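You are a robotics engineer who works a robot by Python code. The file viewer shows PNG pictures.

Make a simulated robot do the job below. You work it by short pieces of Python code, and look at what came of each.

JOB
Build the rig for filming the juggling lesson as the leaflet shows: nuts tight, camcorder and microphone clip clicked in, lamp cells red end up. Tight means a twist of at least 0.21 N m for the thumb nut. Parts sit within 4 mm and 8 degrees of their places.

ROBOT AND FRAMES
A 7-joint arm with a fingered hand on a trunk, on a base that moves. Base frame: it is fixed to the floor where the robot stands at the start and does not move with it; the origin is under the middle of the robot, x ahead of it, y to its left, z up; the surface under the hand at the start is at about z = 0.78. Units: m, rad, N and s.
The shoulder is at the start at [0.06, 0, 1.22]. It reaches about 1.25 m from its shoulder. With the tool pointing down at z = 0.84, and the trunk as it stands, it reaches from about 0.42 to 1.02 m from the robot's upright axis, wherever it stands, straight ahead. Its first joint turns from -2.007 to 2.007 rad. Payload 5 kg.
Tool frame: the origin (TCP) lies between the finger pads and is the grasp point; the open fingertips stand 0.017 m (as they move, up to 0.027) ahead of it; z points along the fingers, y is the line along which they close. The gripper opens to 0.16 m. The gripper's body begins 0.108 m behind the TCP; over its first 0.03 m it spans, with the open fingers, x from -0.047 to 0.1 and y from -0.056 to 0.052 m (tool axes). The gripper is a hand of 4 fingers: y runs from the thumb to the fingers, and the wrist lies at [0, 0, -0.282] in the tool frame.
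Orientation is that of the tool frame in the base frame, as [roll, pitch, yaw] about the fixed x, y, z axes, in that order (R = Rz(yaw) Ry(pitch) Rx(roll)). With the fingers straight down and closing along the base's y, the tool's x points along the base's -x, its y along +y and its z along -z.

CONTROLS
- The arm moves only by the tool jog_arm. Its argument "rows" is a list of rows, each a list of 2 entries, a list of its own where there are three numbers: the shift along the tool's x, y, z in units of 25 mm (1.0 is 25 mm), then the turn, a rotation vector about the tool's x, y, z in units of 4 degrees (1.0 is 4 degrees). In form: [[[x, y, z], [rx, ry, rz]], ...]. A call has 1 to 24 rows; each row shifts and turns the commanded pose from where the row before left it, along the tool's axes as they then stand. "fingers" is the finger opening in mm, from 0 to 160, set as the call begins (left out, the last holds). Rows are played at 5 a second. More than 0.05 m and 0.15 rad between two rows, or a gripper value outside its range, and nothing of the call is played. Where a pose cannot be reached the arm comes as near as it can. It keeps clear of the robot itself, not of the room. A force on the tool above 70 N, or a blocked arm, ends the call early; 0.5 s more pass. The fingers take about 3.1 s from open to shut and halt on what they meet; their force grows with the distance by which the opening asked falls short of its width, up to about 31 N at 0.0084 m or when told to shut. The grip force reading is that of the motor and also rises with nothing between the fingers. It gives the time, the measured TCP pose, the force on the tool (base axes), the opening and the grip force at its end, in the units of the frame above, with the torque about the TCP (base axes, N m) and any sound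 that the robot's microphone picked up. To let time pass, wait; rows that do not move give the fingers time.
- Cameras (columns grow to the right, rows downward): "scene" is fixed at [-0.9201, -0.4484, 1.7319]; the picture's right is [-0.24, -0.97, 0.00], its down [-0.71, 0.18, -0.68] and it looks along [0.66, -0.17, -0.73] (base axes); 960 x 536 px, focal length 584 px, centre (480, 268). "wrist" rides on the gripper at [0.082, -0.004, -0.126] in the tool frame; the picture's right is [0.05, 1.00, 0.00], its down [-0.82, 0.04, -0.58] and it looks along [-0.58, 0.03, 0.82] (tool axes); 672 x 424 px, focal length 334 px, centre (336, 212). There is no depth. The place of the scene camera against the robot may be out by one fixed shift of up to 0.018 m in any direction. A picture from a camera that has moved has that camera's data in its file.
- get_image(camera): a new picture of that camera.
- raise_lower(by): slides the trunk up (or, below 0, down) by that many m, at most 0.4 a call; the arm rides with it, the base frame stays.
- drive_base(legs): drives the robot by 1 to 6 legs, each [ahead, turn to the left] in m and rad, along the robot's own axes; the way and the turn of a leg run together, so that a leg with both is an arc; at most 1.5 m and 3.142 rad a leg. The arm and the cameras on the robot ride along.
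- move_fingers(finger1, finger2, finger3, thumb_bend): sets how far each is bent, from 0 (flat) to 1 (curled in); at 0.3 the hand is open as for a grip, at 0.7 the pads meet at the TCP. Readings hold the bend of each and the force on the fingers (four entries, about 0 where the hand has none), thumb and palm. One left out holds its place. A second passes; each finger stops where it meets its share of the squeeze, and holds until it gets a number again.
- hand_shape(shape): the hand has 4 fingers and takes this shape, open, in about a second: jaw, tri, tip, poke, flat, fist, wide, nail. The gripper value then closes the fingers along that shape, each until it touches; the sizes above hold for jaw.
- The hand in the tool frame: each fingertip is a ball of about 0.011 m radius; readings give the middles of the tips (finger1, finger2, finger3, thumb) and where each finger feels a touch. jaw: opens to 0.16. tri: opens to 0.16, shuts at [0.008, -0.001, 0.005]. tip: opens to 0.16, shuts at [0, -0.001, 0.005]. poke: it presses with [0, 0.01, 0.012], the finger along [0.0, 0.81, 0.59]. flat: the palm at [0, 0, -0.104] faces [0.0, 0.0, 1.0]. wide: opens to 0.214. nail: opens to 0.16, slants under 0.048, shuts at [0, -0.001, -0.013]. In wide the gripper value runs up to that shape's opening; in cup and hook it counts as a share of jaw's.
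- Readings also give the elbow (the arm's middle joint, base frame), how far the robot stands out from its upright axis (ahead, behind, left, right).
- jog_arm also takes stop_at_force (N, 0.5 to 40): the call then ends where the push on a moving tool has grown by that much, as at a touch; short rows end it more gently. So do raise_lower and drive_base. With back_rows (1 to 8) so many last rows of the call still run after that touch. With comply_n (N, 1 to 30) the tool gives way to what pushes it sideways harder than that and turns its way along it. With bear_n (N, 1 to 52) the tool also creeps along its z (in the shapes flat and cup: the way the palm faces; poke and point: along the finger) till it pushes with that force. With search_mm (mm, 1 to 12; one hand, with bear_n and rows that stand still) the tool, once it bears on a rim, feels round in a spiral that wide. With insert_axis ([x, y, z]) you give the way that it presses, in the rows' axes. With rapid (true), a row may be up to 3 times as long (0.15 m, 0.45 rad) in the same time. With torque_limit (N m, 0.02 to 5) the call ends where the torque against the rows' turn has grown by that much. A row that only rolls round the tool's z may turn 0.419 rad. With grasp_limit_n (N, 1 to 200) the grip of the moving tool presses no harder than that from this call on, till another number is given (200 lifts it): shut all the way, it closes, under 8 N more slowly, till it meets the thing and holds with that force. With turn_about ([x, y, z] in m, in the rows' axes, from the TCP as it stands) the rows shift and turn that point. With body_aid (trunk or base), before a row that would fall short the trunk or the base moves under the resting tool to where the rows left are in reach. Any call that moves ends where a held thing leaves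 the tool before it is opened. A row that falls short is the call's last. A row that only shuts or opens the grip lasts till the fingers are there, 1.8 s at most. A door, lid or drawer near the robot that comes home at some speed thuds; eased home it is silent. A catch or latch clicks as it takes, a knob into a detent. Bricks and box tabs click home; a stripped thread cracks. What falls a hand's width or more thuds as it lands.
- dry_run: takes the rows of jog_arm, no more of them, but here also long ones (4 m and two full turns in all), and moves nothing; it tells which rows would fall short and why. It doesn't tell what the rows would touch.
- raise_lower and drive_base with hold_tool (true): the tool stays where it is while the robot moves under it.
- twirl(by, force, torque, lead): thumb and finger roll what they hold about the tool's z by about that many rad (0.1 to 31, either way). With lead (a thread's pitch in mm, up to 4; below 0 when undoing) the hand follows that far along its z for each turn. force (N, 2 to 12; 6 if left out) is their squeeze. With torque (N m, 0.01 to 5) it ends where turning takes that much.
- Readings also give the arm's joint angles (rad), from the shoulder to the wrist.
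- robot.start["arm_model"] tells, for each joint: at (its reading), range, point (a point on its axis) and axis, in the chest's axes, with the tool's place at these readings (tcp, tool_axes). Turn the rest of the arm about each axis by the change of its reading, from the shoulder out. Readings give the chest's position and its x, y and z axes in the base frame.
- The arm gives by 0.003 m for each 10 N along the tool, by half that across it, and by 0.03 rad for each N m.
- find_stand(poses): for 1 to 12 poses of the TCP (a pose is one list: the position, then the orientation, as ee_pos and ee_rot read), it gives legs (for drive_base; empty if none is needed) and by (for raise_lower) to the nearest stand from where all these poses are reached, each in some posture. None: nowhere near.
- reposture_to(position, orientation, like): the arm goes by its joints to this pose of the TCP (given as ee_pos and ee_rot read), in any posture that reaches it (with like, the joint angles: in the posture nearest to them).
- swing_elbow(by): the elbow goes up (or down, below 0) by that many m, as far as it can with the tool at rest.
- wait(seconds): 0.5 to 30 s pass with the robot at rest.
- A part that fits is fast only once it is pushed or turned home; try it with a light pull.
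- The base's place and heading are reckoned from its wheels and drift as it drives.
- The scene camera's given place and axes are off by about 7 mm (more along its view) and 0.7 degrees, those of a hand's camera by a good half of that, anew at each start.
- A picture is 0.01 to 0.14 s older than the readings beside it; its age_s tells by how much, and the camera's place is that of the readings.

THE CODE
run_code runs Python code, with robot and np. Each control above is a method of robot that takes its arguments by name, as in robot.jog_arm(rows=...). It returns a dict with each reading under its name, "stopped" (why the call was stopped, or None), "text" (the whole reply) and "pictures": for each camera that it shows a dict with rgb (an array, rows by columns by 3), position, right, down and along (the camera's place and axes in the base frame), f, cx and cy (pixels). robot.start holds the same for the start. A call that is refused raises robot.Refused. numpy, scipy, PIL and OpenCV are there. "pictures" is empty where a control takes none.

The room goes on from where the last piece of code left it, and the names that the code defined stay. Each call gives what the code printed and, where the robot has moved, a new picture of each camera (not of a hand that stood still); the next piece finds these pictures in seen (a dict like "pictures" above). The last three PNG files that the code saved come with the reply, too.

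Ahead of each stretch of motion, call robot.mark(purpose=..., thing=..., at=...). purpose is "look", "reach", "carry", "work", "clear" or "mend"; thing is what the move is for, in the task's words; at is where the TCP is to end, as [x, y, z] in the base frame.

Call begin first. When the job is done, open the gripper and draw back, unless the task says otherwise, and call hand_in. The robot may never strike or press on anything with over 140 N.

Request:
begin()

```text
The code runs in /workdir/runs/start0.
time_s: 0.0
ee_pos: [0.4146, -0.6096, 1.048]
ee_rot: [3.141, 0.002, -3.141]
contact_force: [-0.6, 0.1, -0.5]
wrist_torque: [0.0, 0.0, 0.01]
finger_gap: 0.1603
grip_force: 0.1
shape: jaw
bend: [0.3, 0.3, 0.3, 0.3]
finger forces: [0.0, 0.0, 0.1, 0.0, 0.1, 0.1]
fingertips: [[0.0297, 0.0901, 0.0071], [0.0006, 0.0906, 0.0071], [-0.0304, 0.0898, 0.0068], [0.0003, -0.0927, 0.0045]]
joint angles: [1.307, 0.658, 0.368, 1.658, -0.288, 0.88, -2.396]
elbow: [0.1635, -0.3203, 1.5901]
trunk travel left (down, up): [-0.575, 0.415]
robot x, y, heading: [-0.0011, -0.0024, 0.001]
stands out: [0.481, 0.31, 0.35, 0.718]
chest position: [-0.0003, -0.0001, 1.2194]
chest axes: [[1.0, 0.0, 0.0], [0.0, 1.0, 0.0002], [0.0, -0.0002, 1.0]]
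at 0 s; pictures: scene, wrist
```

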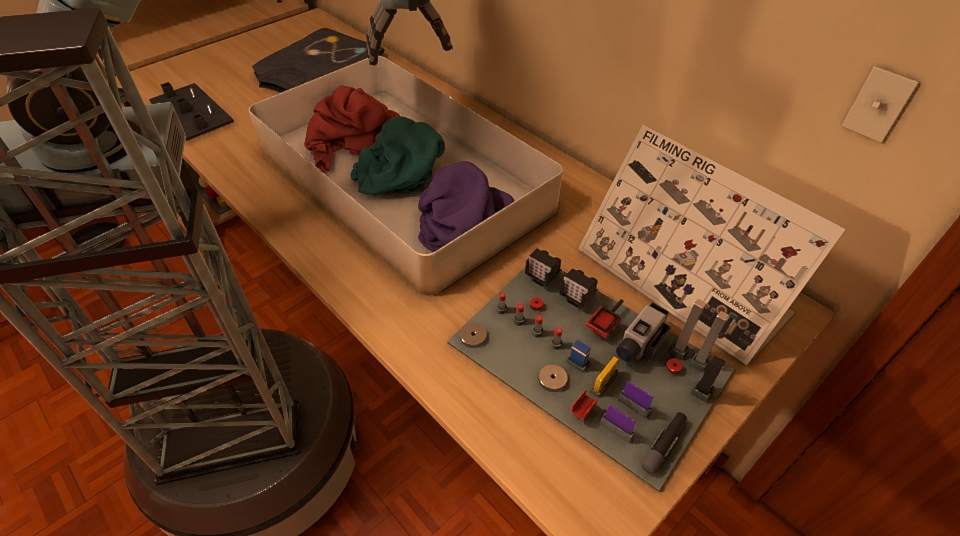

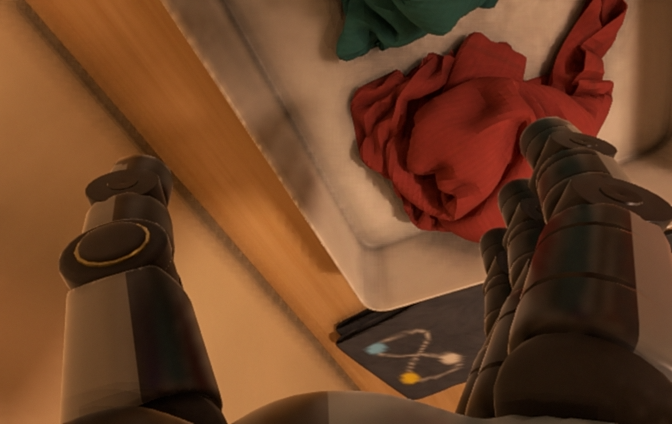

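```python
from PIL import Image
import os, json
print(robot.start.keys())
print(robot.start['text'] if 'text' in robot.start else '')
print(robot.start['arm_model'])
p=robot.start['pictures']
for k,v in p.items():
    print(k,{a:(b if a!='rgb' else b.shape) for a,b in v.items()})
def crop(img,box,s,name):
    im=Image.fromarray(img).crop(box)
    im=im.resize((int(im.width*s),int(im.height*s)),Image.LANCZOS); im.save(name)
sc=p['scene']['rgb']
crop(sc,(570,115,850,375),4.5,'leaf.png')
crop(sc,(440,235,745,500),4.5,'tray.png')
crop(sc,(120,0,400,160),4.5,'plate.png')
```

```text
dict_keys(['stopped', 'text', 'time_s', 'ee_pos', 'ee_rot', 'contact_force', 'wrist_torque', 'finger_gap', 'grip_force', 'shape', 'bend', 'finger forces', 'fingertips', 'joint angles', 'elbow', 'trunk travel left (down, up)', 'robot x, y, heading', 'stands out', 'chest position', 'chest axes', 'pictures', 'arm_model'])
time_s: 0.0
ee_pos: [0.4146, -0.6096, 1.048]
ee_rot: [3.141, 0.002, -3.141]
contact_force: [-0.6, 0.1, -0.5]
wrist_torque: [0.0, 0.0, 0.01]
finger_gap: 0.1603
grip_force: 0.1
shape: jaw
bend: [0.3, 0.3, 0.3, 0.3]
finger forces: [0.0, 0.0, 0.1, 0.0, 0.1, 0.1]
fingertips: [[0.0297, 0.0901, 0.0071], [0.0006, 0.0906, 0.0071], [-0.0304, 0.0898, 0.0068], [0.0003, -0.0927, 0.0045]]
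joint angles: [1.307, 0.658, 0.368, 1.658, -0.288, 0.88, -2.396]
elbow: [0.1635, -0.3203, 1.5901]
trunk travel left (down, up): [-0.575, 0.415]
robot x, y, heading: [-0.0011, -0.0024, 0.001]
stands out: [0.481, 0.31, 0.35, 0.718]
chest position: [-0.0003, -0.0001, 1.2194]
chest axes: [[1.0, 0.0, 0.0], [0.0, 1.0, 0.0002], [0.0, -0.0002, 1.0]]
{'at': [1.30795, 0.65764, 0.36844, 1.65754, -0.28815, 0.88, -2.39581], 'range': [[-1.95477, 1.95477], [-0.31416, 2.70526], [-2.56563, 2.56563], [0.03491, 2.56563], [-2.86234, 2.86234], [-2.00713, 2.00713], [-3.00197, 3.00197]], 'point': [[0.06, 0.0002, -0.0999], [0.06, 0.0002, 0.0001], [0.0837, -0.0881, 0.1186], [0.1625, -0.3211, 0.3706], [0.2486, -0.4323, 0.3087], [0.4127, -0.6097, 0.1092], [0.4128, -0.6097, 0.0392]], 'axis': [[0.0, -0.0002, -1.0], [0.9657, 0.2598, 0.0], [0.1587, -0.5901, 0.7916], [0.8269, 0.5176, 0.22], [0.5238, -0.5661, -0.6365], [0.7346, 0.6785, 0.0009], [0.0013, 0.0, -1.0]], 'slides': [False, False, False, False, False, False, False], 'tcp': [0.4131, -0.6097, -0.1725], 'tool_axes': [[-1.0, 0.0, -0.0013], [0.0, 1.0, 0.0], [0.0013, 0.0, -1.0]]}
scene {'position': array([-0.9201, -0.4484,  1.7319]), 'right': array([-0.2441, -0.9698,  0.    ]), 'down': array([-0.7117,  0.1791, -0.6792]), 'along': array([ 0.6587, -0.1658, -0.7339]), 'f': 583.5, 'cx': 480.0, 'cy': 268.0, 'age_s': 0.073, 'rgb': (536, 960, 3)}
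wrist {'position': array([ 0.3315, -0.6138,  1.1723]), 'right': array([-5.100e-02,  9.987e-01,  2.000e-04]), 'down': array([0.8148, 0.0415, 0.5783]), 'along': array([ 0.5775,  0.0297, -0.8159]), 'f': 333.8, 'cx': 336.0, 'cy': 212.0, 'age_s': 0.046, 'rgb': (424, 672, 3)}
at 0 s; pictures: leaf.png, tray.png, plate.png
```

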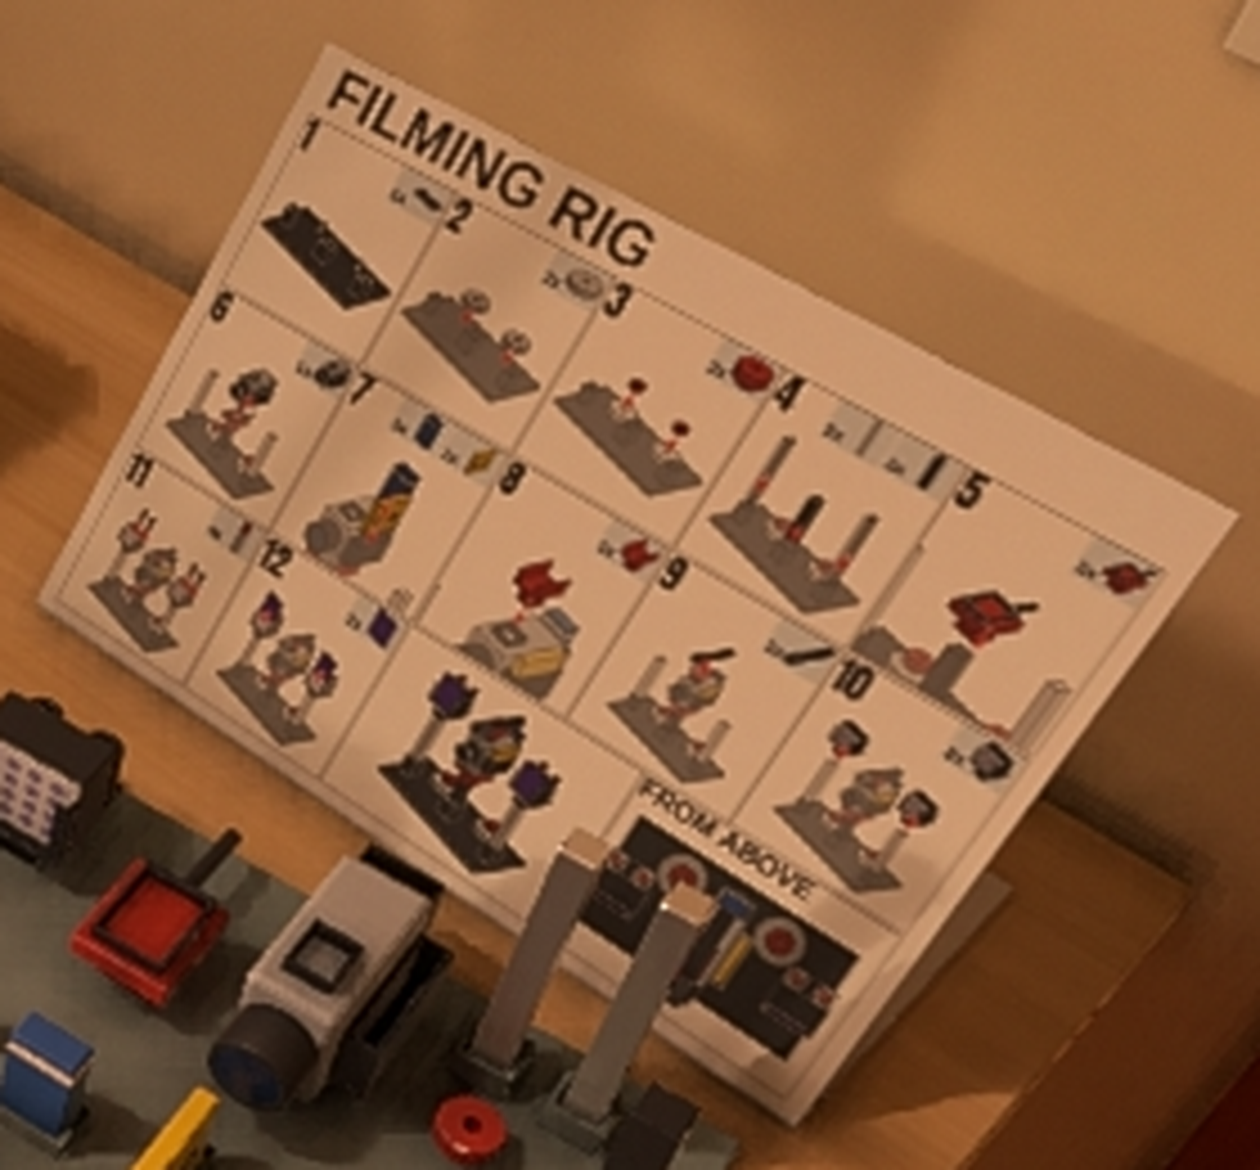

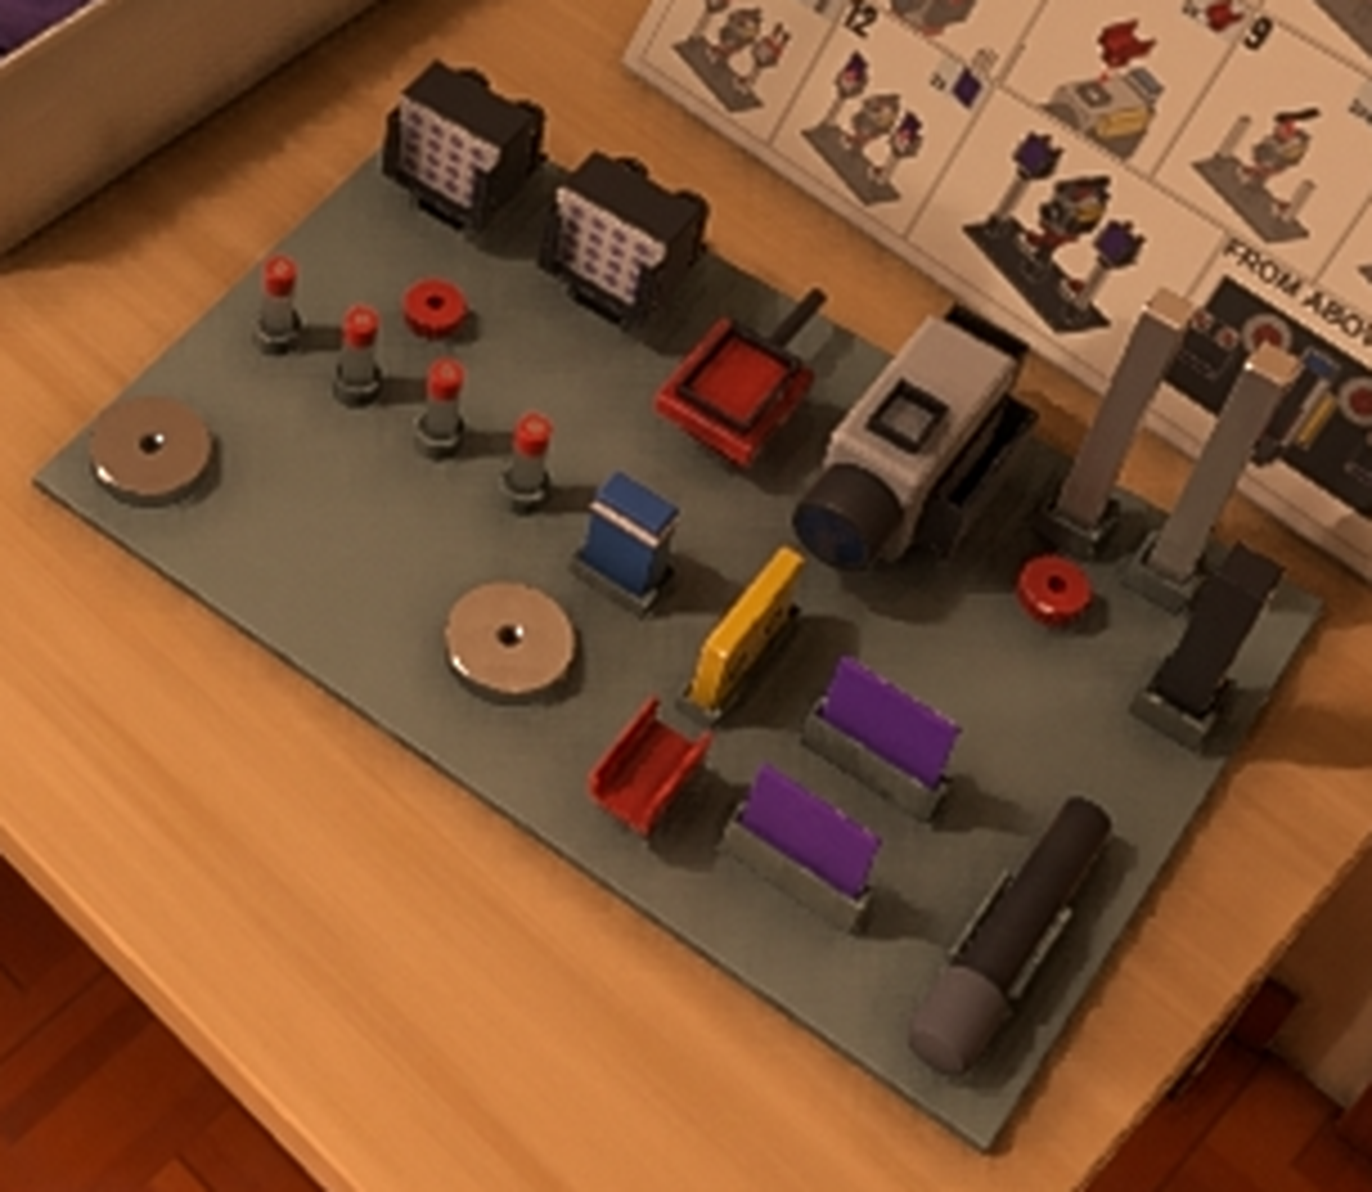

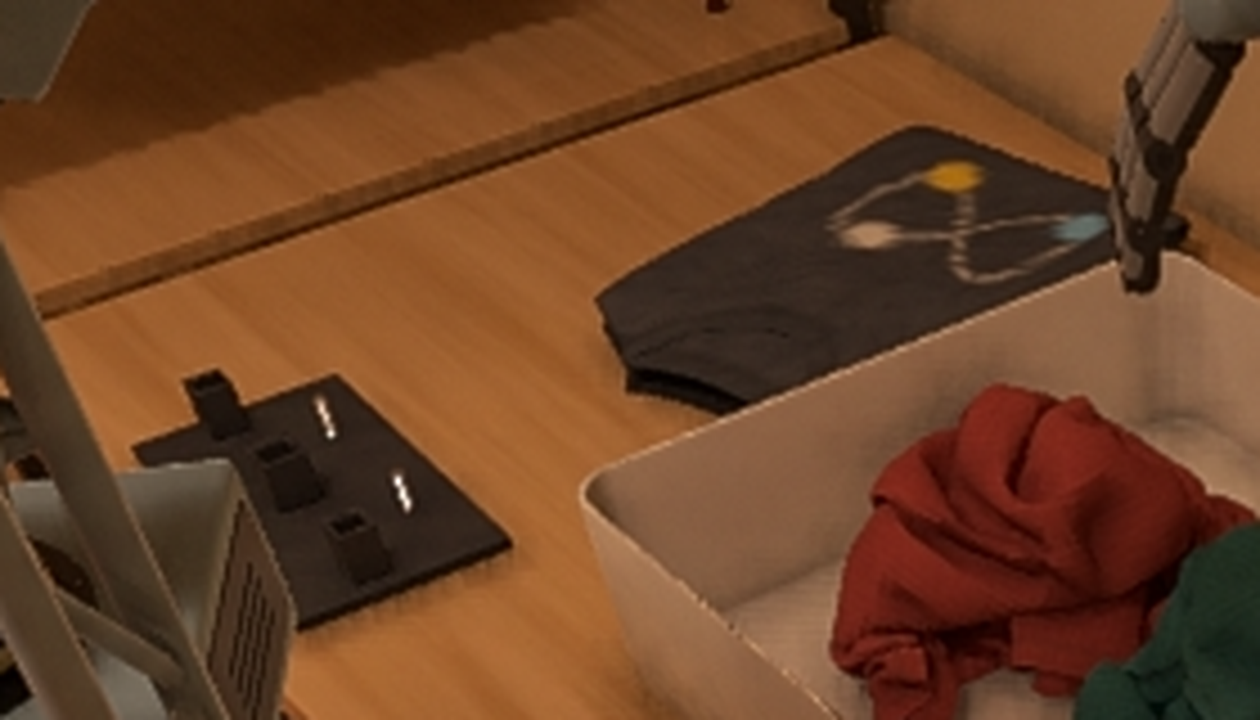

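```python
import cv2
from scipy.spatial.transform import Rotation as Rot
np.set_printoptions(precision=4,suppress=True,linewidth=160)
def ray(c,u,v):
    d=np.array(c['along'])+np.array(c['right'])*(u-c['cx'])/c['f']+np.array(c['down'])*(v-c['cy'])/c['f']
    return np.array(c['position']),d/np.linalg.norm(d)
def onz(c,u,v,z):
    o,d=ray(c,u,v); return o+d*(z-o[2])/d[2]
def proj(c,P):
    q=np.asarray(P,float)-np.array(c['position'])
    z=q@np.array(c['along'])
    return np.stack([c['cx']+c['f']*(q@np.array(c['right']))/z,c['cy']+c['f']*(q@np.array(c['down']))/z],-1)
S0=p['scene']
for n,(u,v) in dict(tray1=(448,342),tray2=(660,490),tray3=(734,369),tray4=(530,266),leafL=(579,249),leafR=(746,365),
  plate1=(233,121),plate2=(194,83),plate3=(150,99),tab1=(833,311),tab2=(318,8),tab3=(545,535),tab4=(183,157),tab5=(130,70),bin1=(430,295),bin2=(558,212),bin3=(260,140),
  disc1=(474,336),disc2=(553,378),nut1=(537,304),nut2=(675,367),cam=(640,345),mic=(665,445)).items():
    print(n,onz(S0,u,v,0.78))
def ortho(c,x0,x1,y0,y1,z,res,name=None):
    # view from above: x up, y left
    xs=np.arange(x1,x0,-res); ys=np.arange(y1,y0,-res)
    X,Y=np.meshgrid(xs,ys,indexing='ij')
    uv=proj(c,np.stack([X,Y,np.full_like(X,z)],-1)).astype(np.float32)
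    im=cv2.remap(c['rgb'],uv[...,0],uv[...,1],cv2.INTER_CUBIC)
    if name: Image.fromarray(im).save(name)
    return im
im=ortho(S0,-0.8,1.2,-1.4,0.6,0.78,0.002)
im=im.copy()
for x in np.arange(-0.8,1.21,0.2):
    r=int((1.2-x)/0.002); cv2.line(im,(0,r),(1000,r),(255,255,255),1); cv2.putText(im,'%.1f'%x,(0,r-2),0,0.5,(0,255,255),1)
for y in np.arange(-1.4,0.61,0.2):
    r=int((0.6-y)/0.002); cv2.line(im,(r,0),(r,1000),(255,255,255),1); cv2.putText(im,'%.1f'%y,(r+2,15),0,0.5,(0,255,255),1)
Image.fromarray(im).save('ortho.png')
```

```text
tray1 [-0.2447 -0.5528  0.78  ]
tray2 [-0.6202 -0.8291  0.78  ]
tray3 [-0.4402 -1.0711  0.78  ]
tray4 [-0.0871 -0.7731  0.78  ]
leafL [-0.0636 -0.898   0.78  ]
leafR [-0.4377 -1.0983  0.78  ]
plate1 [ 0.6721 -0.1108  0.78  ]
plate2 [0.9229 0.0156 0.78  ]
plate3 [0.857  0.1378 0.78  ]
tab1 [-0.3633 -1.3461  0.78  ]
tab2 [ 1.3834 -0.3962  0.78  ]
tab3 [-0.6414 -0.6232  0.78  ]
tab4 [0.5255 0.014  0.78  ]
tab5 [1.0589 0.2231 0.78  ]
bin1 [-0.1158 -0.541   0.78  ]
bin2 [ 0.0683 -0.8934  0.78  ]
bin3 [ 0.5558 -0.1871  0.78  ]
disc1 [-0.2431 -0.6064  0.78  ]
disc2 [-0.3745 -0.7282  0.78  ]
nut1 [-0.195  -0.7545  0.78  ]
nut2 [-0.4085 -0.9635  0.78  ]
cam [-0.3446 -0.9201  0.78  ]
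mic [-0.55   -0.8727  0.78  ]
at 0 s; pictures: ortho.png
```

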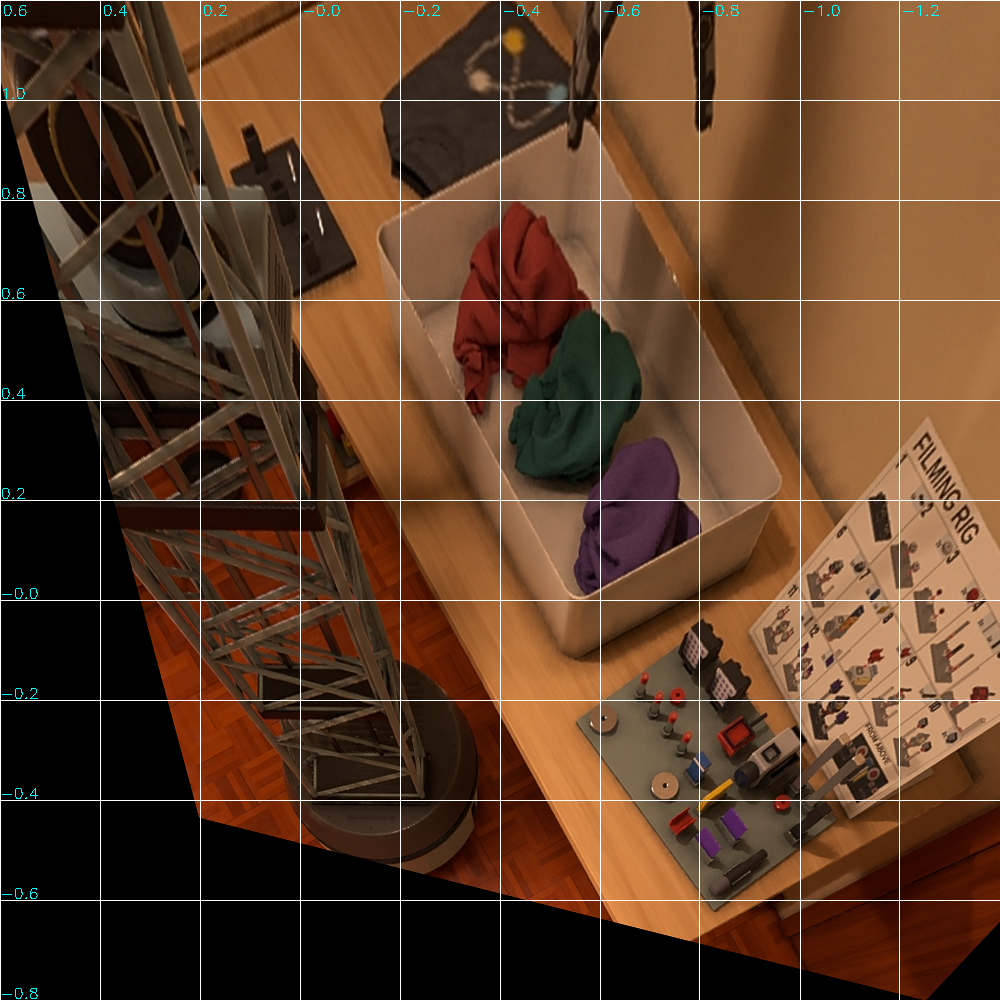

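```python
import time
W0=p['wrist']
def tri(obs):
    A=np.zeros((3,3));b=np.zeros(3)
    for c,u,v in obs:
        o,d=ray(c,u,v);M=np.eye(3)-np.outer(d,d);A+=M;b+=M@o
    P=np.linalg.solve(A,b)
    return P,[np.round(proj(c,P)-[u,v],1) for c,u,v in obs]
print(tri([(S0,120+955/4.5,177/4.5),(W0,410,378)]))
print(tri([(S0,120+868/4.5,236/4.5),(W0,451,359)]))
print(tri([(S0,120+1080/4.5,228/4.5),(W0,375,349)]))
# stack a few scene pictures to cut the noise
def grab(cam,n=1):
    cs=[robot.get_image(camera=cam)['pictures'][cam] for i in range(n)]
    c=dict(cs[-1]); c['rgb']=np.clip(np.mean([x['rgb'].astype(float) for x in cs],0)+.5,0,255).astype(np.uint8); return c
t=time.time(); S1=grab('scene',6); print(time.time()-t, np.abs(S1['rgb'].astype(float)-S0['rgb']).mean())
def gam(img,g=0.7): return (255*(img/255.)**g).astype(np.uint8)
crop(gam(S1['rgb']),(0,0,480,536),2.2,'a.png')
```

```text
(array([ 0.974 , -0.4327,  0.8343]), [array([1.4, 3.2]), array([1.8, 5.8])])
(array([ 0.9085, -0.3665,  0.8307]), [array([1.5, 3. ]), array([2.2, 5.5])])
(array([ 0.8624, -0.5139,  0.8428]), [array([2. , 2.5]), array([2.9, 5.1])])
5.924285888671875 0.6378439832089552
at 0 s; pictures: a.png
```

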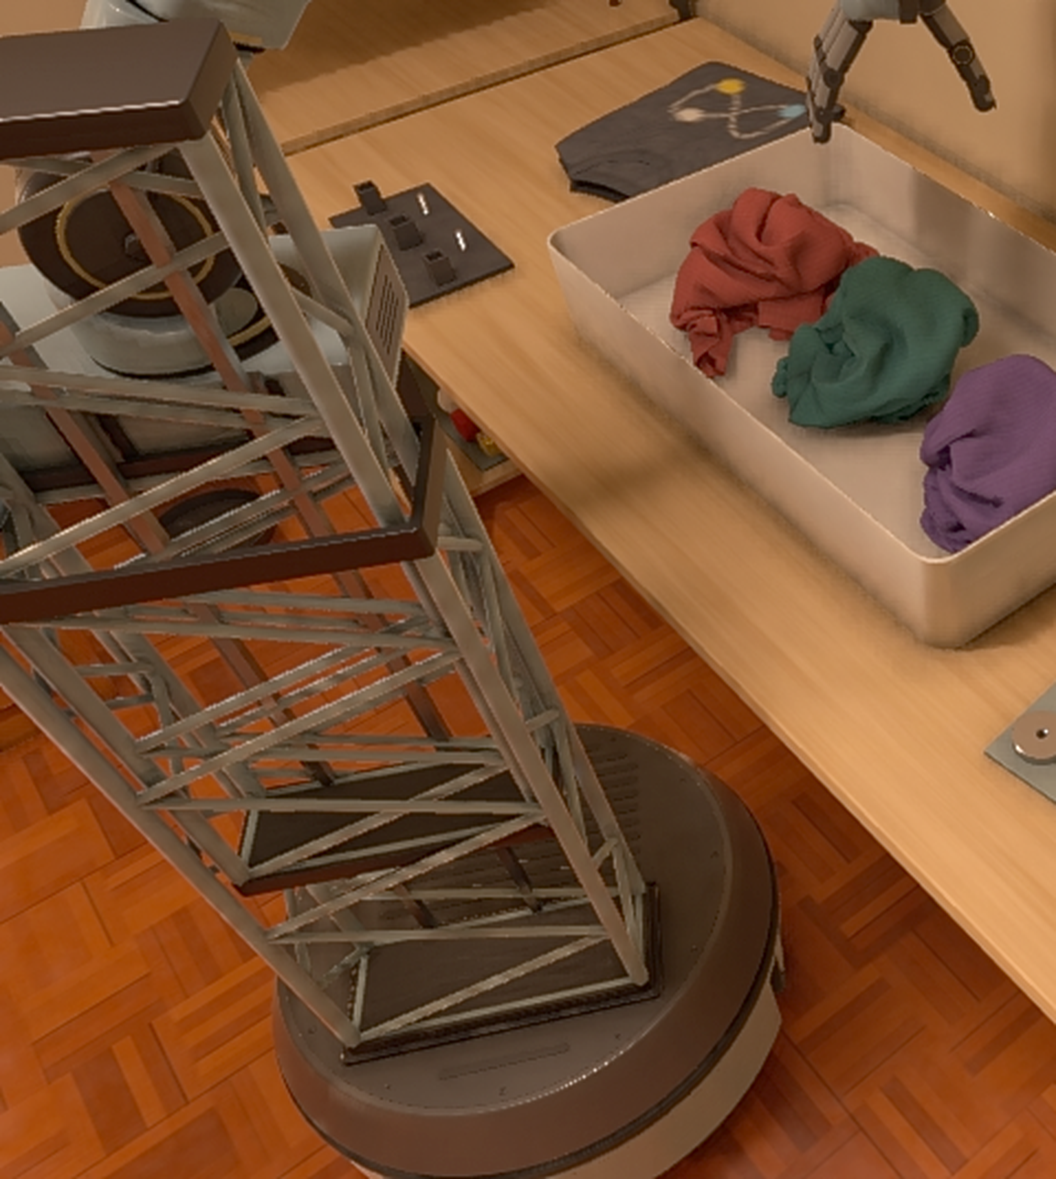

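```python
def overlay(c,polys,s=2,box=None,name='a.png',g=0.7,pts=None):
    H,W=c['rgb'].shape[:2]
    box=box or (0,0,W,H)
    im=np.array(Image.fromarray(gam(c['rgb'],g)).crop(box).resize((int((box[2]-box[0])*s),int((box[3]-box[1])*s)),Image.LANCZOS))
    cols=[(0,255,0),(0,255,255),(255,0,255),(255,255,0),(80,160,255),(255,255,255)]
    for i,P in enumerate(polys):
        uv=(proj(c,np.array(P))+0.5-np.array(box[:2]))*s-0.5
        cv2.polylines(im,[np.round(uv*16).astype(np.int32)],False,cols[i%6],1,cv2.LINE_AA,4)
    if pts is not None:
        for P in pts:
            uv=(proj(c,np.array(P))+0.5-np.array(box[:2]))*s-0.5
            cv2.drawMarker(im,tuple(np.round(uv).astype(int)),(0,255,0),cv2.MARKER_CROSS,9,1)
    Image.fromarray(im).save(name)
def circ(c,r,n=48):
    t=np.linspace(0,2*np.pi,n+1); return np.stack([c[0]+r*np.cos(t),c[1]+r*np.sin(t),np.full_like(t,c[2])],1)
overlay(S1,[circ((0,0,0),.31),circ((0,0,.25),.31),circ((0,0,.3),.27),[(0.06,0,0),(0.06,0,1.22)],circ((0.06,0,1.12),.07),circ((0.06,0,1.0),.15)],2.2,(0,0,480,536))
for z in (.25,.3,.35):
    print(z,[onz(S1,u/2.2,v/2.2,z) for u,v in [(345,1060),(660,990),(655,885)]])
for z in (1.0,1.05,1.1,1.15):
    print(z,[onz(S1,u/2.2,v/2.2,z) for u,v in [(380,226),(410,300),(290,228)]])
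for z in (0,.1,.2,.3,.4):
    print(z,[onz(S1,u/2.2,v/2.2,z) for u,v in [(470,495),(520,470),(460,420)]])
```

```text
0.25 [array([-0.1163,  0.2105,  0.25  ]), array([-0.1178, -0.1519,  0.25  ]), array([ 0.0307, -0.1515,  0.25  ])]
0.3 [array([-0.1434,  0.1883,  0.3   ]), array([-0.1449, -0.1619,  0.3   ]), array([-0.0013, -0.1615,  0.3   ])]
0.35 [array([-0.1705,  0.166 ,  0.35  ]), array([-0.172 , -0.1719,  0.35  ]), array([-0.0334, -0.1715,  0.35  ])]
1.0 [array([ 0.4164, -0.0508,  1.    ]), array([ 0.2673, -0.0932,  1.    ]), array([0.4353, 0.0405, 1.    ])]
1.05 [array([ 0.3251, -0.078 ,  1.05  ]), array([ 0.1862, -0.1174,  1.05  ]), array([0.3427, 0.0071, 1.05  ])]
1.1 [array([ 0.2338, -0.1051,  1.1   ]), array([ 0.1051, -0.1417,  1.1   ]), array([ 0.2502, -0.0263,  1.1   ])]
1.15 [array([ 0.1425, -0.1323,  1.15  ]), array([ 0.024, -0.166,  1.15 ]), array([ 0.1576, -0.0597,  1.15  ])]
0 [array([ 1.1631,  0.2195, -0.    ]), array([1.2155, 0.1261, 0.    ]), array([1.4084, 0.2528, 0.    ])]
0.1 [array([1.0429, 0.1809, 0.1   ]), array([1.0922, 0.0929, 0.1   ]), array([1.2739, 0.2123, 0.1   ])]
0.2 [array([0.9226, 0.1423, 0.2   ]), array([0.9689, 0.0597, 0.2   ]), array([1.1395, 0.1718, 0.2   ])]
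0.3 [array([0.8023, 0.1038, 0.3   ]), array([0.8456, 0.0266, 0.3   ]), array([1.005 , 0.1313, 0.3   ])]
0.4 [array([0.682 , 0.0652, 0.4   ]), array([ 0.7222, -0.0066,  0.4   ]), array([0.8706, 0.0908, 0.4   ])]
at 0 s; pictures: a.png
```

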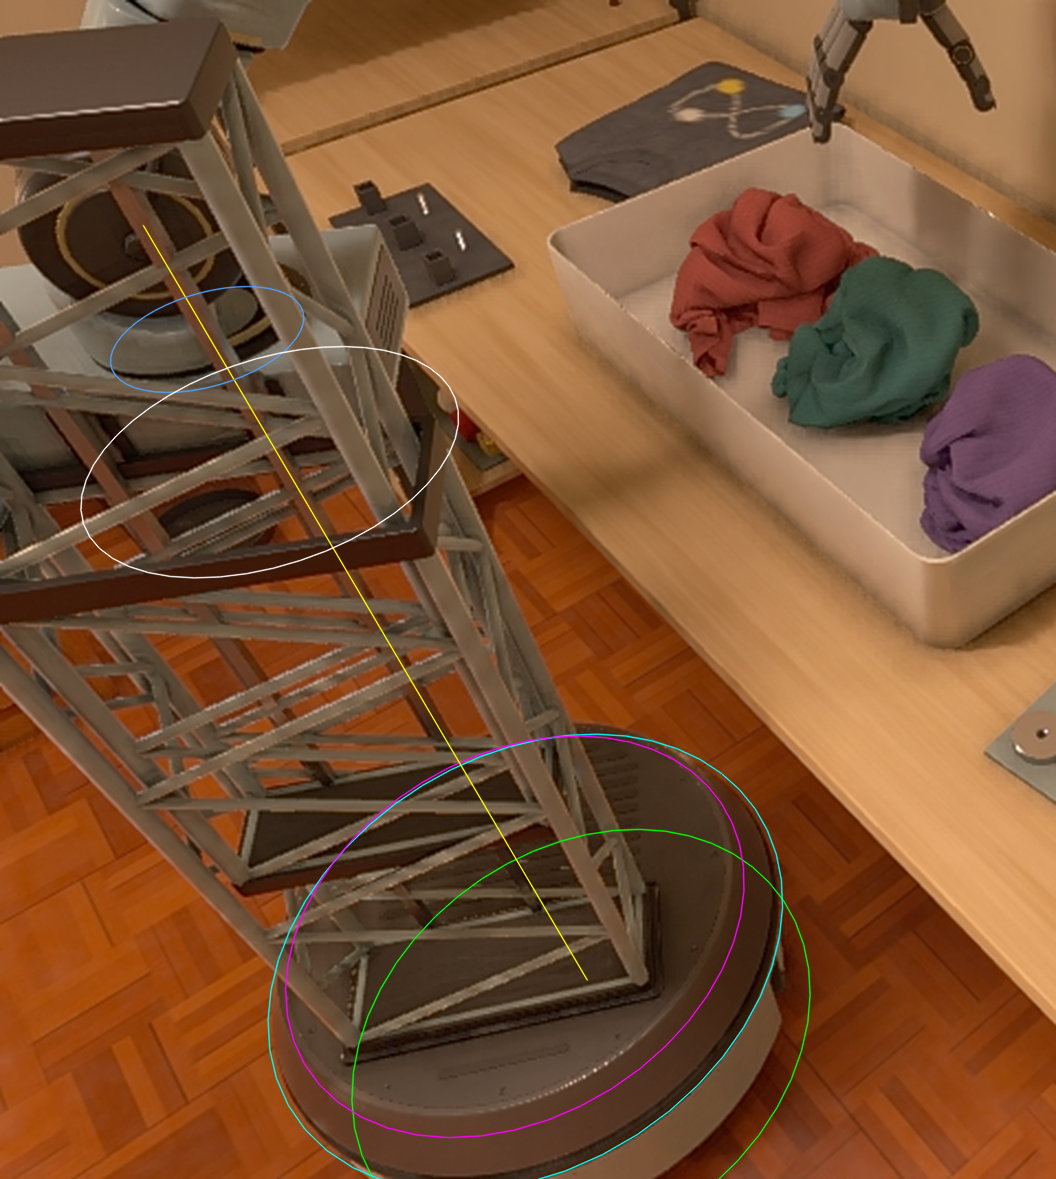

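```python
AM=robot.start['arm_model']
def fk(q):
    T=np.eye(4); pts=[]
    for i in range(7):
        a=np.array(AM['axis'][i],float);a/=np.linalg.norm(a);P=np.array(AM['point'][i])
        pts.append(T[:3,:3]@P+T[:3,3])
        R=Rot.from_rotvec(a*(q[i]-AM['at'][i])).as_matrix()
        M=np.eye(4);M[:3,:3]=R;M[:3,3]=P-R@P;T=T@M
    return T[:3,:3]@np.array(AM['tcp'])+T[:3,3],T[:3,:3]@np.array(AM['tool_axes']).T,pts
print(fk([0,0.658,0,1.658,0,0.826,0])[:2])
TH=np.radians(-61.4)
Nn=np.array([np.cos(TH),np.sin(TH),0]);Ss=np.array([-np.sin(TH),np.cos(TH),0])
def ns(P): return np.array([P@Nn,P@Ss,P[2]])
def w(n,s,z): return Nn*n+Ss*s+np.array([0,0,z])
def Rdown(psi): # psi: heading in which the hand camera looks
    return Rot.from_euler('z',psi).as_matrix()@np.diag([-1.,1,-1])
def eul(R): return Rot.from_matrix(R).as_euler('xyz').tolist()
items=dict(disc1=(474,335,.795),disc2=(553,377,.795),nut1=(537,302,.80),nut2=(674,366,.80),postA=(681,352,.79),postB=(699,362,.79),postK=(702,392,.79),mic=(668,438,.82),
 lamp1=(543,266,.83),lamp2=(579,287,.83),cam=(645,325,.85),head=(604,319,.82),cell1=(502,310,.79),sockL=(120+215/4.5,425/4.5,.79),sockM=(120+295/4.5,497/4.5,.79),sockR=(120+365/4.5,572/4.5,.79),studL=(120+330/4.5,437/4.5,.79),studR=(120+405/4.5,510/4.5,.79))
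for k,(u,v,z) in items.items():
    P=onz(S1,u,v,z);q=ns(P);print(k,P,q,'r from shoulder',np.hypot(q[0]-.22,q[1]+.1).round(3))
poses=[list(onz(S1,*items[k][:2],.79)+[0,0,dz])+eul(Rdown(TH)) for k,dz in [('postK',.05),('postB',.25),('mic',.03),('sockL',.1),('sockL',.33),('studL',.02),('disc1',0.02)]]
r=robot.find_stand(poses=[[float(x) for x in a] for a in poses]); print(r['text'])
```

```text
(array([ 0.7673,  0.    , -0.1938]), array([[ 0.0002,  1.    , -0.0003],
       [ 1.    , -0.0002, -0.0001],
       [-0.0001, -0.0003, -1.    ]]))
disc1 [-0.2514 -0.6045  0.795 ] [ 0.4104 -0.5101  0.795 ] r from shoulder 0.452
disc2 [-0.3811 -0.7245  0.795 ] [ 0.4537 -0.6814  0.795 ] r from shoulder 0.627
nut1 [-0.2052 -0.7497  0.8   ] [ 0.56  -0.539  0.8  ] r from shoulder 0.555
nut2 [-0.4168 -0.9519  0.8   ] [ 0.6363 -0.8216  0.8   ] r from shoulder 0.833
postA [-0.3854 -0.9853  0.79  ] [ 0.6806 -0.81    0.79  ] r from shoulder 0.846
postB [-0.4148 -1.0079  0.79  ] [ 0.6864 -0.8466  0.79  ] r from shoulder 0.88
postK [-0.4755 -0.9811  0.79  ] [ 0.6338 -0.8871  0.79  ] r from shoulder 0.889
mic [-0.5554 -0.8654  0.82  ] [ 0.494  -0.9018  0.82  ] r from shoulder 0.847
lamp1 [-0.1375 -0.7826  0.83  ] [ 0.6213 -0.4954  0.83  ] r from shoulder 0.563
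lamp2 [-0.2113 -0.8355  0.83  ] [ 0.6324 -0.5855  0.83  ] r from shoulder 0.637
cam [-0.3469 -0.9141  0.85  ] [ 0.6365 -0.7421  0.85  ] r from shoulder 0.765
head [-0.294  -0.8579  0.82  ] [ 0.6125 -0.6688  0.82  ] r from shoulder 0.691
cell1 [-0.2002 -0.6764  0.79  ] [ 0.498  -0.4996  0.79  ] r from shoulder 0.487
sockL [0.8526 0.0826 0.79  ] [0.3356 0.7881 0.79  ] r from shoulder 0.896
sockM [0.7465 0.0225 0.79  ] [0.3376 0.6662 0.79  ] r from shoulder 0.775
sockR [ 0.6454 -0.0278  0.79  ] [0.3334 0.5533 0.79  ] r from shoulder 0.663
studL [0.8177 0.0062 0.79  ] [0.386  0.7209 0.79  ] r from shoulder 0.838
studR [ 0.713  -0.0479  0.79  ] [0.3834 0.603  0.79  ] r from shoulder 0.722
legs: [[0.0, -1.571], [0.225, 0.0], [0.0, 0.524]]
by: 0.1
at 0 s; pictures: scene, wrist
```

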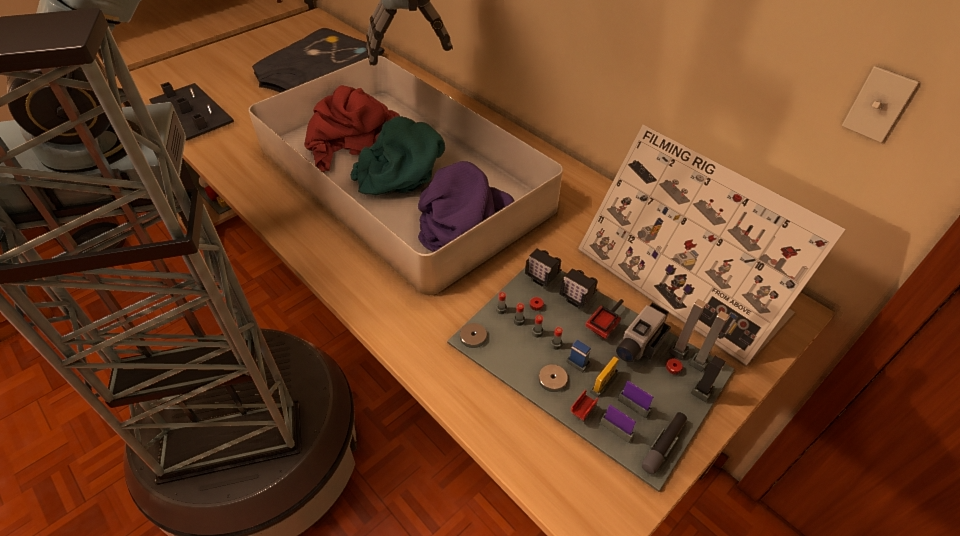

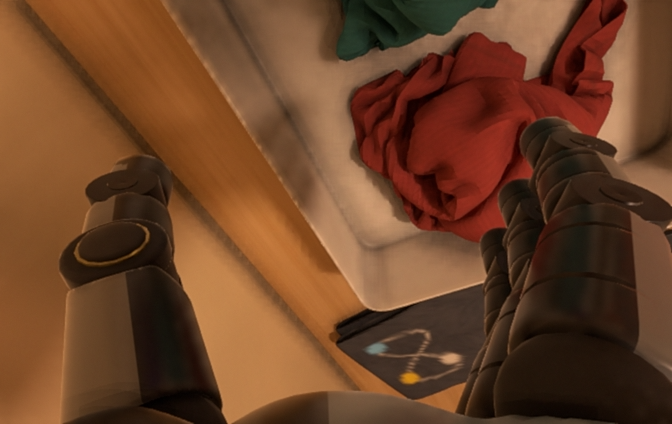

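```python
for z in (.79,.80,.81):
  for (a,b) in [((955,177),(410,378)),((868,236),(451,359)),((1080,228),(375,349))]:
    print(z,ns(onz(S0,120+a[0]/4.5,a[1]/4.5,z)),ns(onz(W0,*b,z)))
def pose(r): return np.array(r['ee_pos']),Rot.from_euler('xyz',r['ee_rot']).as_matrix()
P0,R0=pose(robot.start)
tips=[P0+R0@np.array(t) for t in robot.start['fingertips']]
overlay(S1,[],6,(350,0,480,80),pts=tips)
# table front edge from both cameras
for u,v in [(545,535),(400,378),(300,277),(183,157)]: print(ns(onz(S1,u,v,.78)))
```

```text
0.79 [0.8996 0.7538 0.79  ] [0.8614 0.7086 0.79  ]
0.79 [0.8005 0.7179 0.79  ] [0.7627 0.6746 0.79  ]
0.79 [0.9232 0.6213 0.79  ] [0.8894 0.5745 0.79  ]
0.8 [0.8896 0.735  0.8   ] [0.8572 0.69   0.8   ]
0.8 [0.7915 0.6995 0.8   ] [0.761  0.6569 0.8   ]
0.8 [0.9129 0.6039 0.8   ] [0.8843 0.5594 0.8   ]
0.81 [0.8796 0.7161 0.81  ] [0.8529 0.6714 0.81  ]
0.81 [0.7825 0.681  0.81  ] [0.7593 0.6392 0.81  ]
0.81 [0.9026 0.5864 0.81  ] [0.8793 0.5443 0.81  ]
[ 0.2401 -0.8615  0.78  ]
[ 0.2473 -0.4809  0.78  ]
[ 0.243  -0.1274  0.78  ]
[0.2393 0.4681 0.78  ]
at 0 s; pictures: a.png
```

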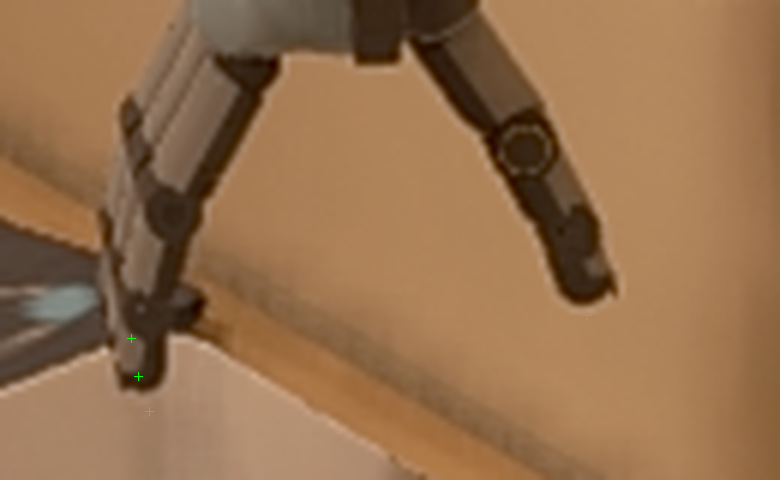

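```python
robot.mark(purpose="reach",thing="parts tray and leaflet",at=[-0.35,-0.85,1.05])
r=robot.drive_base(legs=[[0,float(np.radians(-99.4))],[0.13,0],[0.085,float(np.radians(38))]])
print(r['text'])
```

```text
time_s: 7.5
ee_pos: [-0.3018, -0.8755, 1.0474]
ee_rot: [-3.141, -0.001, 2.119]
contact_force: [0.2, 0.3, -0.5]
wrist_torque: [-0.01, -0.06, -0.02]
finger_gap: 0.1603
grip_force: 0.1
shape: jaw
bend: [0.3, 0.3, 0.3, 0.3]
finger forces: [0.1, 0.0, 0.0, 0.0, 0.0, 0.1]
fingertips: [[0.0299, 0.0901, 0.0054], [-0.0001, 0.0899, 0.0058], [-0.0289, 0.09, 0.0062], [0.0003, -0.0927, 0.0045]]
joint angles: [1.307, 0.658, 0.367, 1.656, -0.29, 0.881, -2.395]
elbow: [-0.1844, -0.5127, 1.5861]
trunk travel left (down, up): [-0.575, 0.415]
robot x, y, heading: [0.005, -0.2058, -1.025]
stands out: [0.481, 0.31, 0.35, 0.718]
chest position: [0.0042, -0.2071, 1.2196]
chest axes: [[0.5205, -0.8539, 0.0002], [0.8539, 0.5205, 0.0002], [-0.0003, 0.0, 1.0]]
at 8 s; pictures: scene, wrist
```

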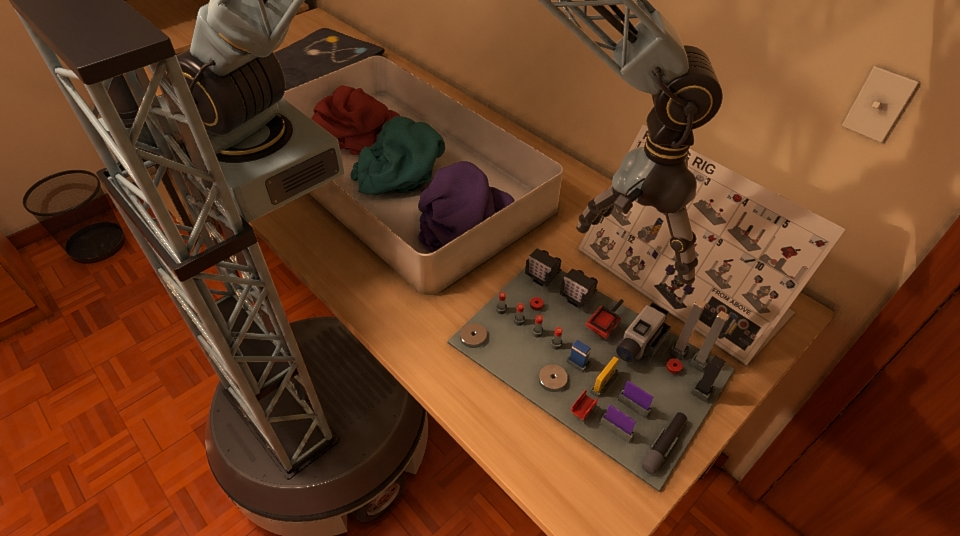

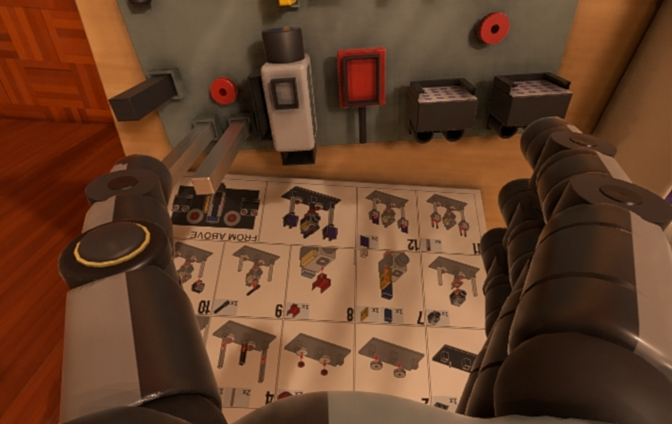

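```python
LOG=[]
def snap(tag,n=3):
    rs=[robot.get_image(camera='wrist') for i in range(n)]
    cs=[x['pictures']['wrist'] for x in rs]
    c=dict(cs[-1]); c['rgb']=np.clip(np.mean([x['rgb'].astype(float) for x in cs],0)+.5,0,255).astype(np.uint8)
    c['tag']=tag; c['r']={k:v for k,v in rs[-1].items() if k!='pictures'}
    c['pos0']=np.mean([x['position'] for x in cs],0)
    V[tag]=c; return c
V={}
c=snap('t0',4)
print(c['r'])
print({k:v for k,v in c.items() if k not in('rgb','r')})
crop(gam(c['rgb'],0.8)[::-1,::-1].copy(),(170,0,530,260),4,'a.png')
crop(gam(c['rgb'],0.7)[::-1,::-1].copy(),(80,220,580,424),3,'b.png')
```

```text
{'stopped': None, 'text': 'taken', 'taken': ''}
{'position': array([-0.3487, -0.8091,  1.1736]), 'right': array([0.8256, 0.5643, 0.0007]), 'down': array([ 0.4603, -0.6741,  0.5778]), 'along': array([ 0.3265, -0.4767, -0.8161]), 'f': 333.8, 'cx': 336.0, 'cy': 212.0, 'age_s': 0.05, 'tag': 't0', 'pos0': array([-0.3487, -0.8091,  1.1736])}
at 8 s; pictures: a.png, b.png
```

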